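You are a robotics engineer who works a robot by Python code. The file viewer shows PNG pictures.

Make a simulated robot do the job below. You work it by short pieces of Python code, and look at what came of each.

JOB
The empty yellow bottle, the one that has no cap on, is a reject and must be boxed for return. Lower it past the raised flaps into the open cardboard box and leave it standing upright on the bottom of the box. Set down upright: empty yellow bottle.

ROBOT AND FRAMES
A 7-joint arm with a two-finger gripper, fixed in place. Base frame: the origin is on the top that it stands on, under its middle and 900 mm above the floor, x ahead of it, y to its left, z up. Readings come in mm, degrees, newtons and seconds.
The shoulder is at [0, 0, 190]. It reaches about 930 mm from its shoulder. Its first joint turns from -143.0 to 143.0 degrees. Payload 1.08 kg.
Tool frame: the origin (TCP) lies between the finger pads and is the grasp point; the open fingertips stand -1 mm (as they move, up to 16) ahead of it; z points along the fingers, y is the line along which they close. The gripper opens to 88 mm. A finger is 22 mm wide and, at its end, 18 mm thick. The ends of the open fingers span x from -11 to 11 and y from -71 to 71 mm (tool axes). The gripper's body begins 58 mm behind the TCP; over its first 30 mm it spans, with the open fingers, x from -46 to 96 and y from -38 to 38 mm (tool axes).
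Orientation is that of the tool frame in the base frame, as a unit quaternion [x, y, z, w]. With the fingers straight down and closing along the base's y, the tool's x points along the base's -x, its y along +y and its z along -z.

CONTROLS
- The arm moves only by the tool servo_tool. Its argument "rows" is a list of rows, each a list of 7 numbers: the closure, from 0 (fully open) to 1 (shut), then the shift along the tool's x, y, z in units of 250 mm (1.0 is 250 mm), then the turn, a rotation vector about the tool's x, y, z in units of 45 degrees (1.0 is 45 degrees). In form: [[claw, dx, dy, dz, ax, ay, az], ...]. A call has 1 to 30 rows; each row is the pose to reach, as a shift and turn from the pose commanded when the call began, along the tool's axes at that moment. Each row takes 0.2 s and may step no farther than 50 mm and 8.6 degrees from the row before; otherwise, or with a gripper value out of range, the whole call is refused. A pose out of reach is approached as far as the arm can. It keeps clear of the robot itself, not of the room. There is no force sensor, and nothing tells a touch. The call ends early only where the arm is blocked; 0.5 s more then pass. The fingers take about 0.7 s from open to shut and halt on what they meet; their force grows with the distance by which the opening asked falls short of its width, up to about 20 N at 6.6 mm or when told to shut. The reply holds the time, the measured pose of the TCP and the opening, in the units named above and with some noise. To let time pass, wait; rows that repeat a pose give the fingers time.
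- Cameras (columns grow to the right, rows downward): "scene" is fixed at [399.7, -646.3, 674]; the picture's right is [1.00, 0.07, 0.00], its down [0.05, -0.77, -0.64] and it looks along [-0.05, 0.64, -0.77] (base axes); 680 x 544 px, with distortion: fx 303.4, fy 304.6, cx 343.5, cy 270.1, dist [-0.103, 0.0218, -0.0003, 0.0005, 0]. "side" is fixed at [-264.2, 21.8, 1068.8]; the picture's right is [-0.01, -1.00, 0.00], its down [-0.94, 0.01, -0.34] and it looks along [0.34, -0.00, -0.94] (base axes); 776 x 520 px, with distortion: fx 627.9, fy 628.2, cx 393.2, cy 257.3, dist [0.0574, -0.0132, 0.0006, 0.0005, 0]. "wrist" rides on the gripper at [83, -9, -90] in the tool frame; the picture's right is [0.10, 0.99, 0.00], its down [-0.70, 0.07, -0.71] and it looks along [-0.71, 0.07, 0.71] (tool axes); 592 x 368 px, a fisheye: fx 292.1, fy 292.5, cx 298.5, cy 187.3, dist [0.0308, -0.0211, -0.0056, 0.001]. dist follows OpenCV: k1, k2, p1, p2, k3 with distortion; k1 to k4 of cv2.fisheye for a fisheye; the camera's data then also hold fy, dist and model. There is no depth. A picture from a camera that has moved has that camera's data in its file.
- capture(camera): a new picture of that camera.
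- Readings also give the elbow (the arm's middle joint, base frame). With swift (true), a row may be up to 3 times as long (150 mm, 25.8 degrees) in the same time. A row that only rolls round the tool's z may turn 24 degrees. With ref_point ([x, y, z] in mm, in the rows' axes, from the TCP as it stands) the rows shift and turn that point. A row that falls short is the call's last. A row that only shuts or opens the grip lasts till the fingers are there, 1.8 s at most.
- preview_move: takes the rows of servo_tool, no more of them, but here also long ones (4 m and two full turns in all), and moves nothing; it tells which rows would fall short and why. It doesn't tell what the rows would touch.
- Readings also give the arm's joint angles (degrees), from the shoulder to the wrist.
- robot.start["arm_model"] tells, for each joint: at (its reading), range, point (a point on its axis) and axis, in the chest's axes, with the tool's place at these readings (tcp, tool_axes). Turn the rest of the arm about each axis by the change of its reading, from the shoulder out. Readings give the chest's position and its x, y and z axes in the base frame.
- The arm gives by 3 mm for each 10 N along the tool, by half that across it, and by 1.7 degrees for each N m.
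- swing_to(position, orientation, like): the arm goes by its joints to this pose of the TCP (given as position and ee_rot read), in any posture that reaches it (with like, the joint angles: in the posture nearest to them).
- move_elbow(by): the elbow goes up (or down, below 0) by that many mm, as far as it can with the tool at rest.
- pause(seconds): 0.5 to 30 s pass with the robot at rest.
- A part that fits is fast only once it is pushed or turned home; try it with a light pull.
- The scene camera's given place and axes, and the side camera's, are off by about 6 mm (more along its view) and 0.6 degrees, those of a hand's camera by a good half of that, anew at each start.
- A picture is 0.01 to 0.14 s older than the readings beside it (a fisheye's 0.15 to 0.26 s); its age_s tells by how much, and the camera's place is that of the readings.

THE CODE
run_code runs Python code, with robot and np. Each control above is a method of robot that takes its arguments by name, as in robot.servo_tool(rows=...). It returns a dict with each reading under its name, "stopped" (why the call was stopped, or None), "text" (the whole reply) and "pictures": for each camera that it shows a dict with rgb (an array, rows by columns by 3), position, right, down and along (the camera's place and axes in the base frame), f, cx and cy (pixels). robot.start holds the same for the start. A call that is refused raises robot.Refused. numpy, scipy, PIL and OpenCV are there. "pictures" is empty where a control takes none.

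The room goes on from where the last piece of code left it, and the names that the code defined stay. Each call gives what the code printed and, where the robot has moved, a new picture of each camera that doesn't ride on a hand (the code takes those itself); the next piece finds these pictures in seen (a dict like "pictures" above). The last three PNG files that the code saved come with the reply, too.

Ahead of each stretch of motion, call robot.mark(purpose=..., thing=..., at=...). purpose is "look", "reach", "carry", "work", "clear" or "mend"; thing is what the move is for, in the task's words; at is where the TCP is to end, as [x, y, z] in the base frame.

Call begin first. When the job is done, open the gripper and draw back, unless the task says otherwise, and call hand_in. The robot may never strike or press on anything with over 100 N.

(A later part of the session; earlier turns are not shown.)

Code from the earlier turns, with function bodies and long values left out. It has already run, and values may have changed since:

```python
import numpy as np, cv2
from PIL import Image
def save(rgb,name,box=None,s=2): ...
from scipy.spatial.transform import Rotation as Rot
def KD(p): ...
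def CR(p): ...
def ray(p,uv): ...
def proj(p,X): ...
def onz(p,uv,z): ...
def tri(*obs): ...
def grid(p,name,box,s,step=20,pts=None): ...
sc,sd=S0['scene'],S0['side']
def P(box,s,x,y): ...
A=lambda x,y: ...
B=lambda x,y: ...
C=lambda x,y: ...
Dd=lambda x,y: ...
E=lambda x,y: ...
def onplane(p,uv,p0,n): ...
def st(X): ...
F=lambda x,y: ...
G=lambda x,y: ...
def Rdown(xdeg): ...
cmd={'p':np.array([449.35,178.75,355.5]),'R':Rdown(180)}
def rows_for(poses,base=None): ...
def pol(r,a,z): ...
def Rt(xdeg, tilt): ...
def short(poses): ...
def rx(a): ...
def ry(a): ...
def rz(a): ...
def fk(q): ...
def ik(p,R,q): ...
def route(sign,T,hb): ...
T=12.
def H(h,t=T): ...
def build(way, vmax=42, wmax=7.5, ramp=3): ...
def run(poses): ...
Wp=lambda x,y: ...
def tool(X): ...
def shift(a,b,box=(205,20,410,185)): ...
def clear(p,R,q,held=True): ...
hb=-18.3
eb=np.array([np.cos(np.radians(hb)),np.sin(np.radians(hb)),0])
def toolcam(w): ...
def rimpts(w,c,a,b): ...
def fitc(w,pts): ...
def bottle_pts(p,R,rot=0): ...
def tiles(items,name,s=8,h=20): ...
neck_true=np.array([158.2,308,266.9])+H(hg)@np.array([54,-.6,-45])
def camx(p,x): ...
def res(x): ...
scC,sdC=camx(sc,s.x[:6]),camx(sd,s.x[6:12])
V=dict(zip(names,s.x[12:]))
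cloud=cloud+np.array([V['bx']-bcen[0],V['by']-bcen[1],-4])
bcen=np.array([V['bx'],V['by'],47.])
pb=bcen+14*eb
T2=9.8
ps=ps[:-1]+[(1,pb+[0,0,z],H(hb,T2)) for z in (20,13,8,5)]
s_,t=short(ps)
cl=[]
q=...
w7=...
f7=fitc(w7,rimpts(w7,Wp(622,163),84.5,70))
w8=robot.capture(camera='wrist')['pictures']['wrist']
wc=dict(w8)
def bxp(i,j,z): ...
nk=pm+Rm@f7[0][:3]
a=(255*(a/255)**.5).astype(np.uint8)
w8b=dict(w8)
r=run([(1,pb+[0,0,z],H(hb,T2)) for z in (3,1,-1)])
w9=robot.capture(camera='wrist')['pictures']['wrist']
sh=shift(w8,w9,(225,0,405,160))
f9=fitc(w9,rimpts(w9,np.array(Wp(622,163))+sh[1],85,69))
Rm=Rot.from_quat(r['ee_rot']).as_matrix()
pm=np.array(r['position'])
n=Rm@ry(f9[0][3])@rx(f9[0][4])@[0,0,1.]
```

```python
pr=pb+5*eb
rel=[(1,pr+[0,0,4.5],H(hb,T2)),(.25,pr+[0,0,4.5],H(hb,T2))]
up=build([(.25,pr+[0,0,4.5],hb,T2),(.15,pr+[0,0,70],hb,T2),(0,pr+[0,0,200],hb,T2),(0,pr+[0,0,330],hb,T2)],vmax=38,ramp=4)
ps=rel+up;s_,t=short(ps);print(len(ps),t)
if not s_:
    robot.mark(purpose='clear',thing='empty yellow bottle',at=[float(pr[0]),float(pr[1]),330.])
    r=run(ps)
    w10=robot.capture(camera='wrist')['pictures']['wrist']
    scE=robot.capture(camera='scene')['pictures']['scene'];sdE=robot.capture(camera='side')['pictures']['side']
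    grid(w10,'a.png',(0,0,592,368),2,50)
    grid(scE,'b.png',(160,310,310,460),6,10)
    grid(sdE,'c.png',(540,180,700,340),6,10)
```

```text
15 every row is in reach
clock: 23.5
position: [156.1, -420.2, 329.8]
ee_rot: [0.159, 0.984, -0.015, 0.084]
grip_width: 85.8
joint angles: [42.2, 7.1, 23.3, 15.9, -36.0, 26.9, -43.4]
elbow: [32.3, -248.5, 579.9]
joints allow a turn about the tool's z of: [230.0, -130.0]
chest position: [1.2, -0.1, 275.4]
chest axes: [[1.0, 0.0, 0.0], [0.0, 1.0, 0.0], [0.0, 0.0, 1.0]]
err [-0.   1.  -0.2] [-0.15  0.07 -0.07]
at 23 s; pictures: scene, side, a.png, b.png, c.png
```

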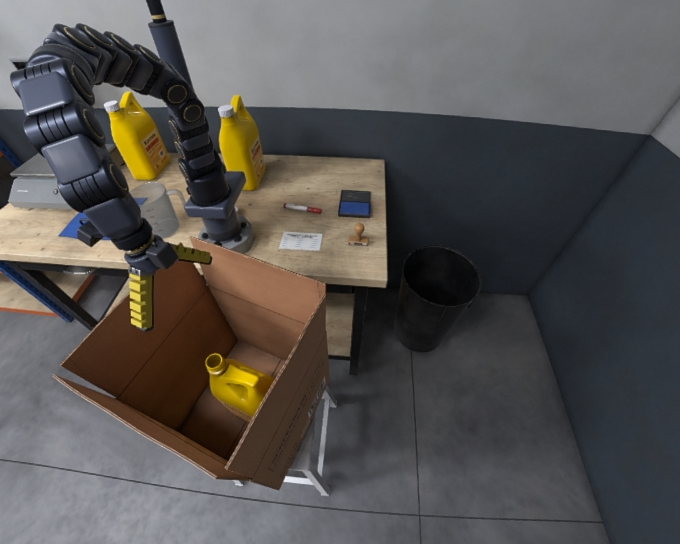

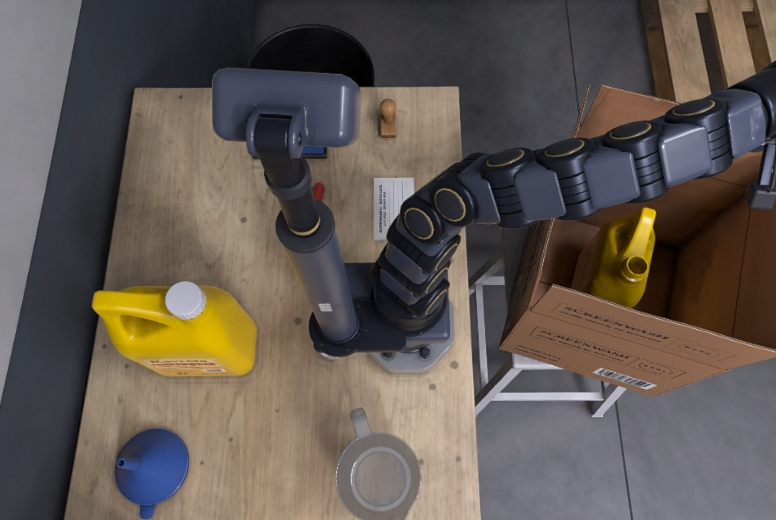

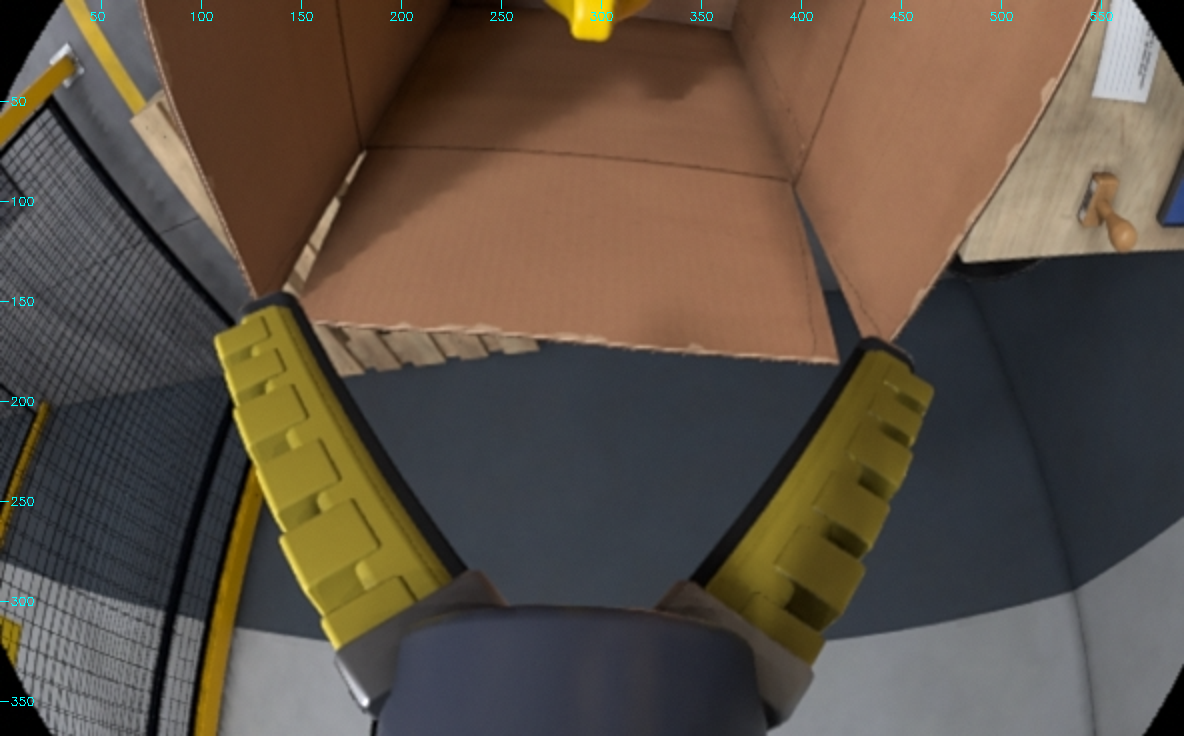

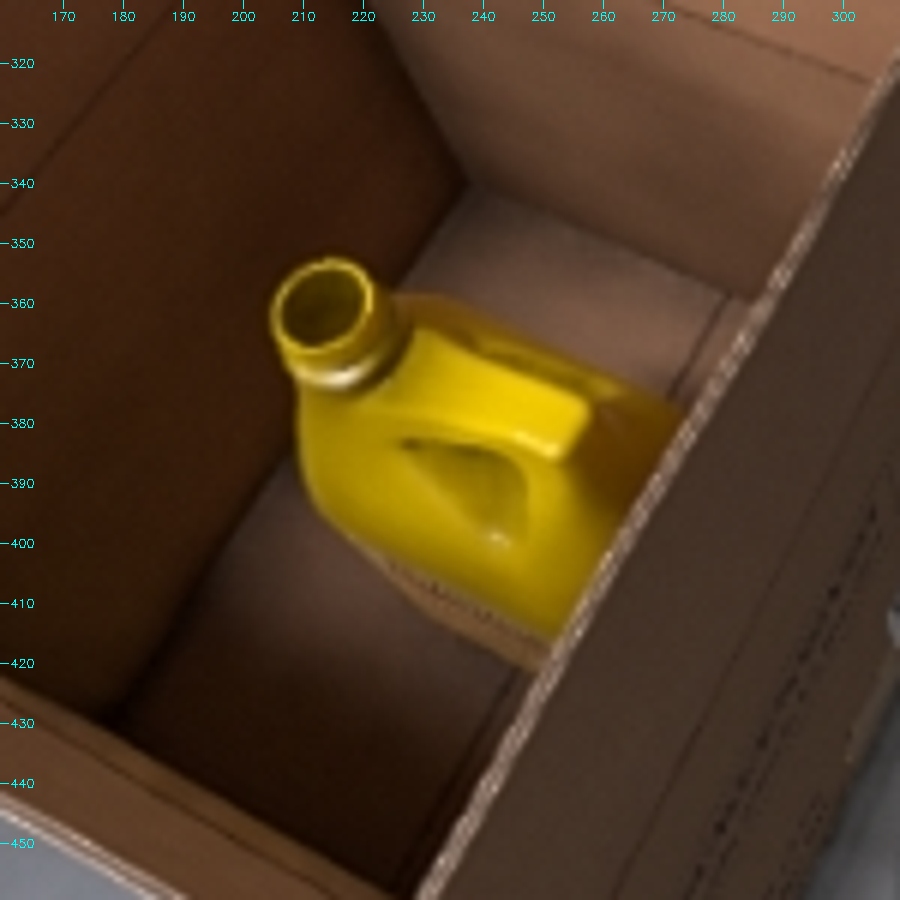

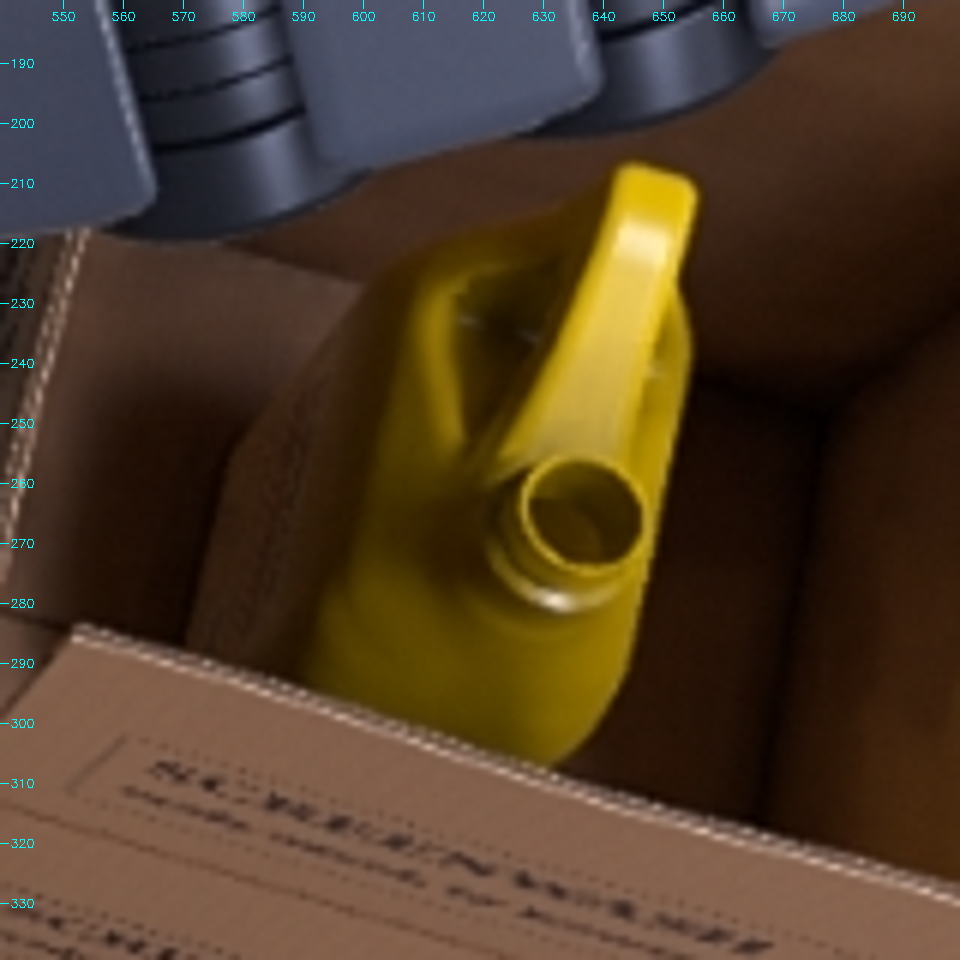

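```python
b_=lambda x,y:P((160,310),6,x,y);c_=lambda x,y:P((540,180),6,x,y)
print('neck',tri((scC,b_(323,306)),(sdC,c_(584,514))),'handle end',tri((scC,b_(572,425)),(sdC,c_(655,180))))
def diff(a,b):
    a=cv2.GaussianBlur(np.asarray(a['rgb']).astype(np.float32),(3,3),0);b=cv2.GaussianBlur(np.asarray(b['rgb']).astype(np.float32),(3,3),0)
    return np.clip(np.abs(a-b)*4,0,255).astype(np.uint8)
Image.fromarray(diff(sc,scE)).save('a.png');Image.fromarray(diff(sd,sdE)).save('b.png')
```

```text
neck (array([ 106.7, -404.2,   31.9]), [0.4, 0.4]) handle end (array([ 212.1, -439.3,   33. ]), [0.1, 0.1])
at 23 s; pictures: a.png, b.png
```

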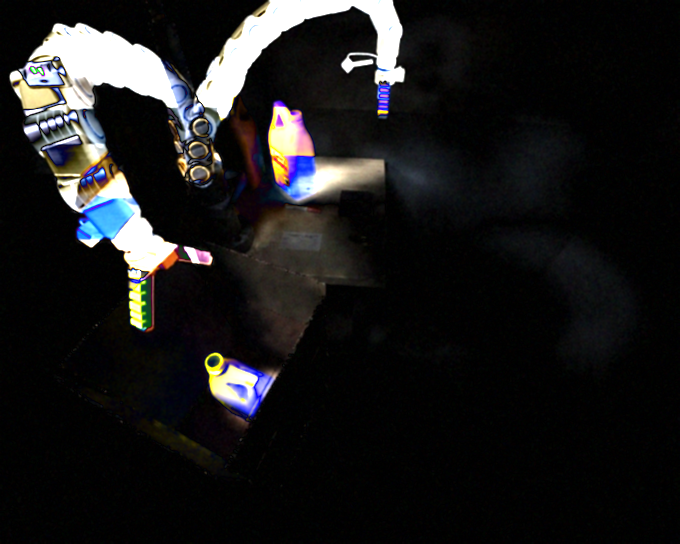

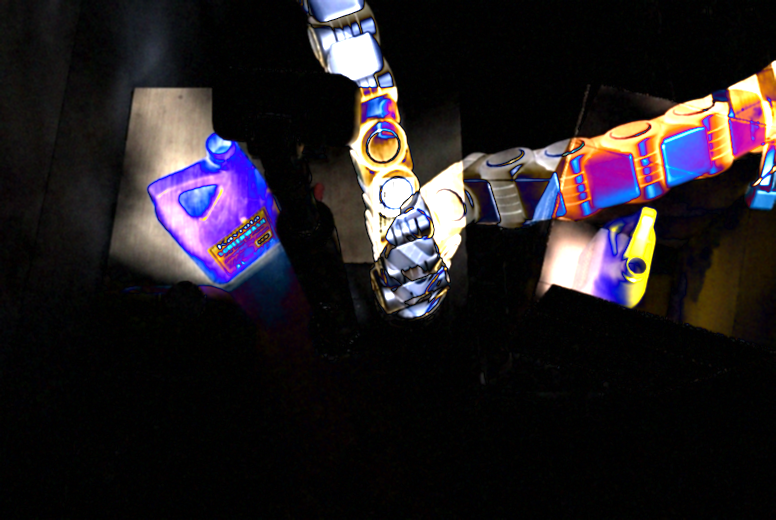

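Request:
hand_in()

```text
Handed in.
```

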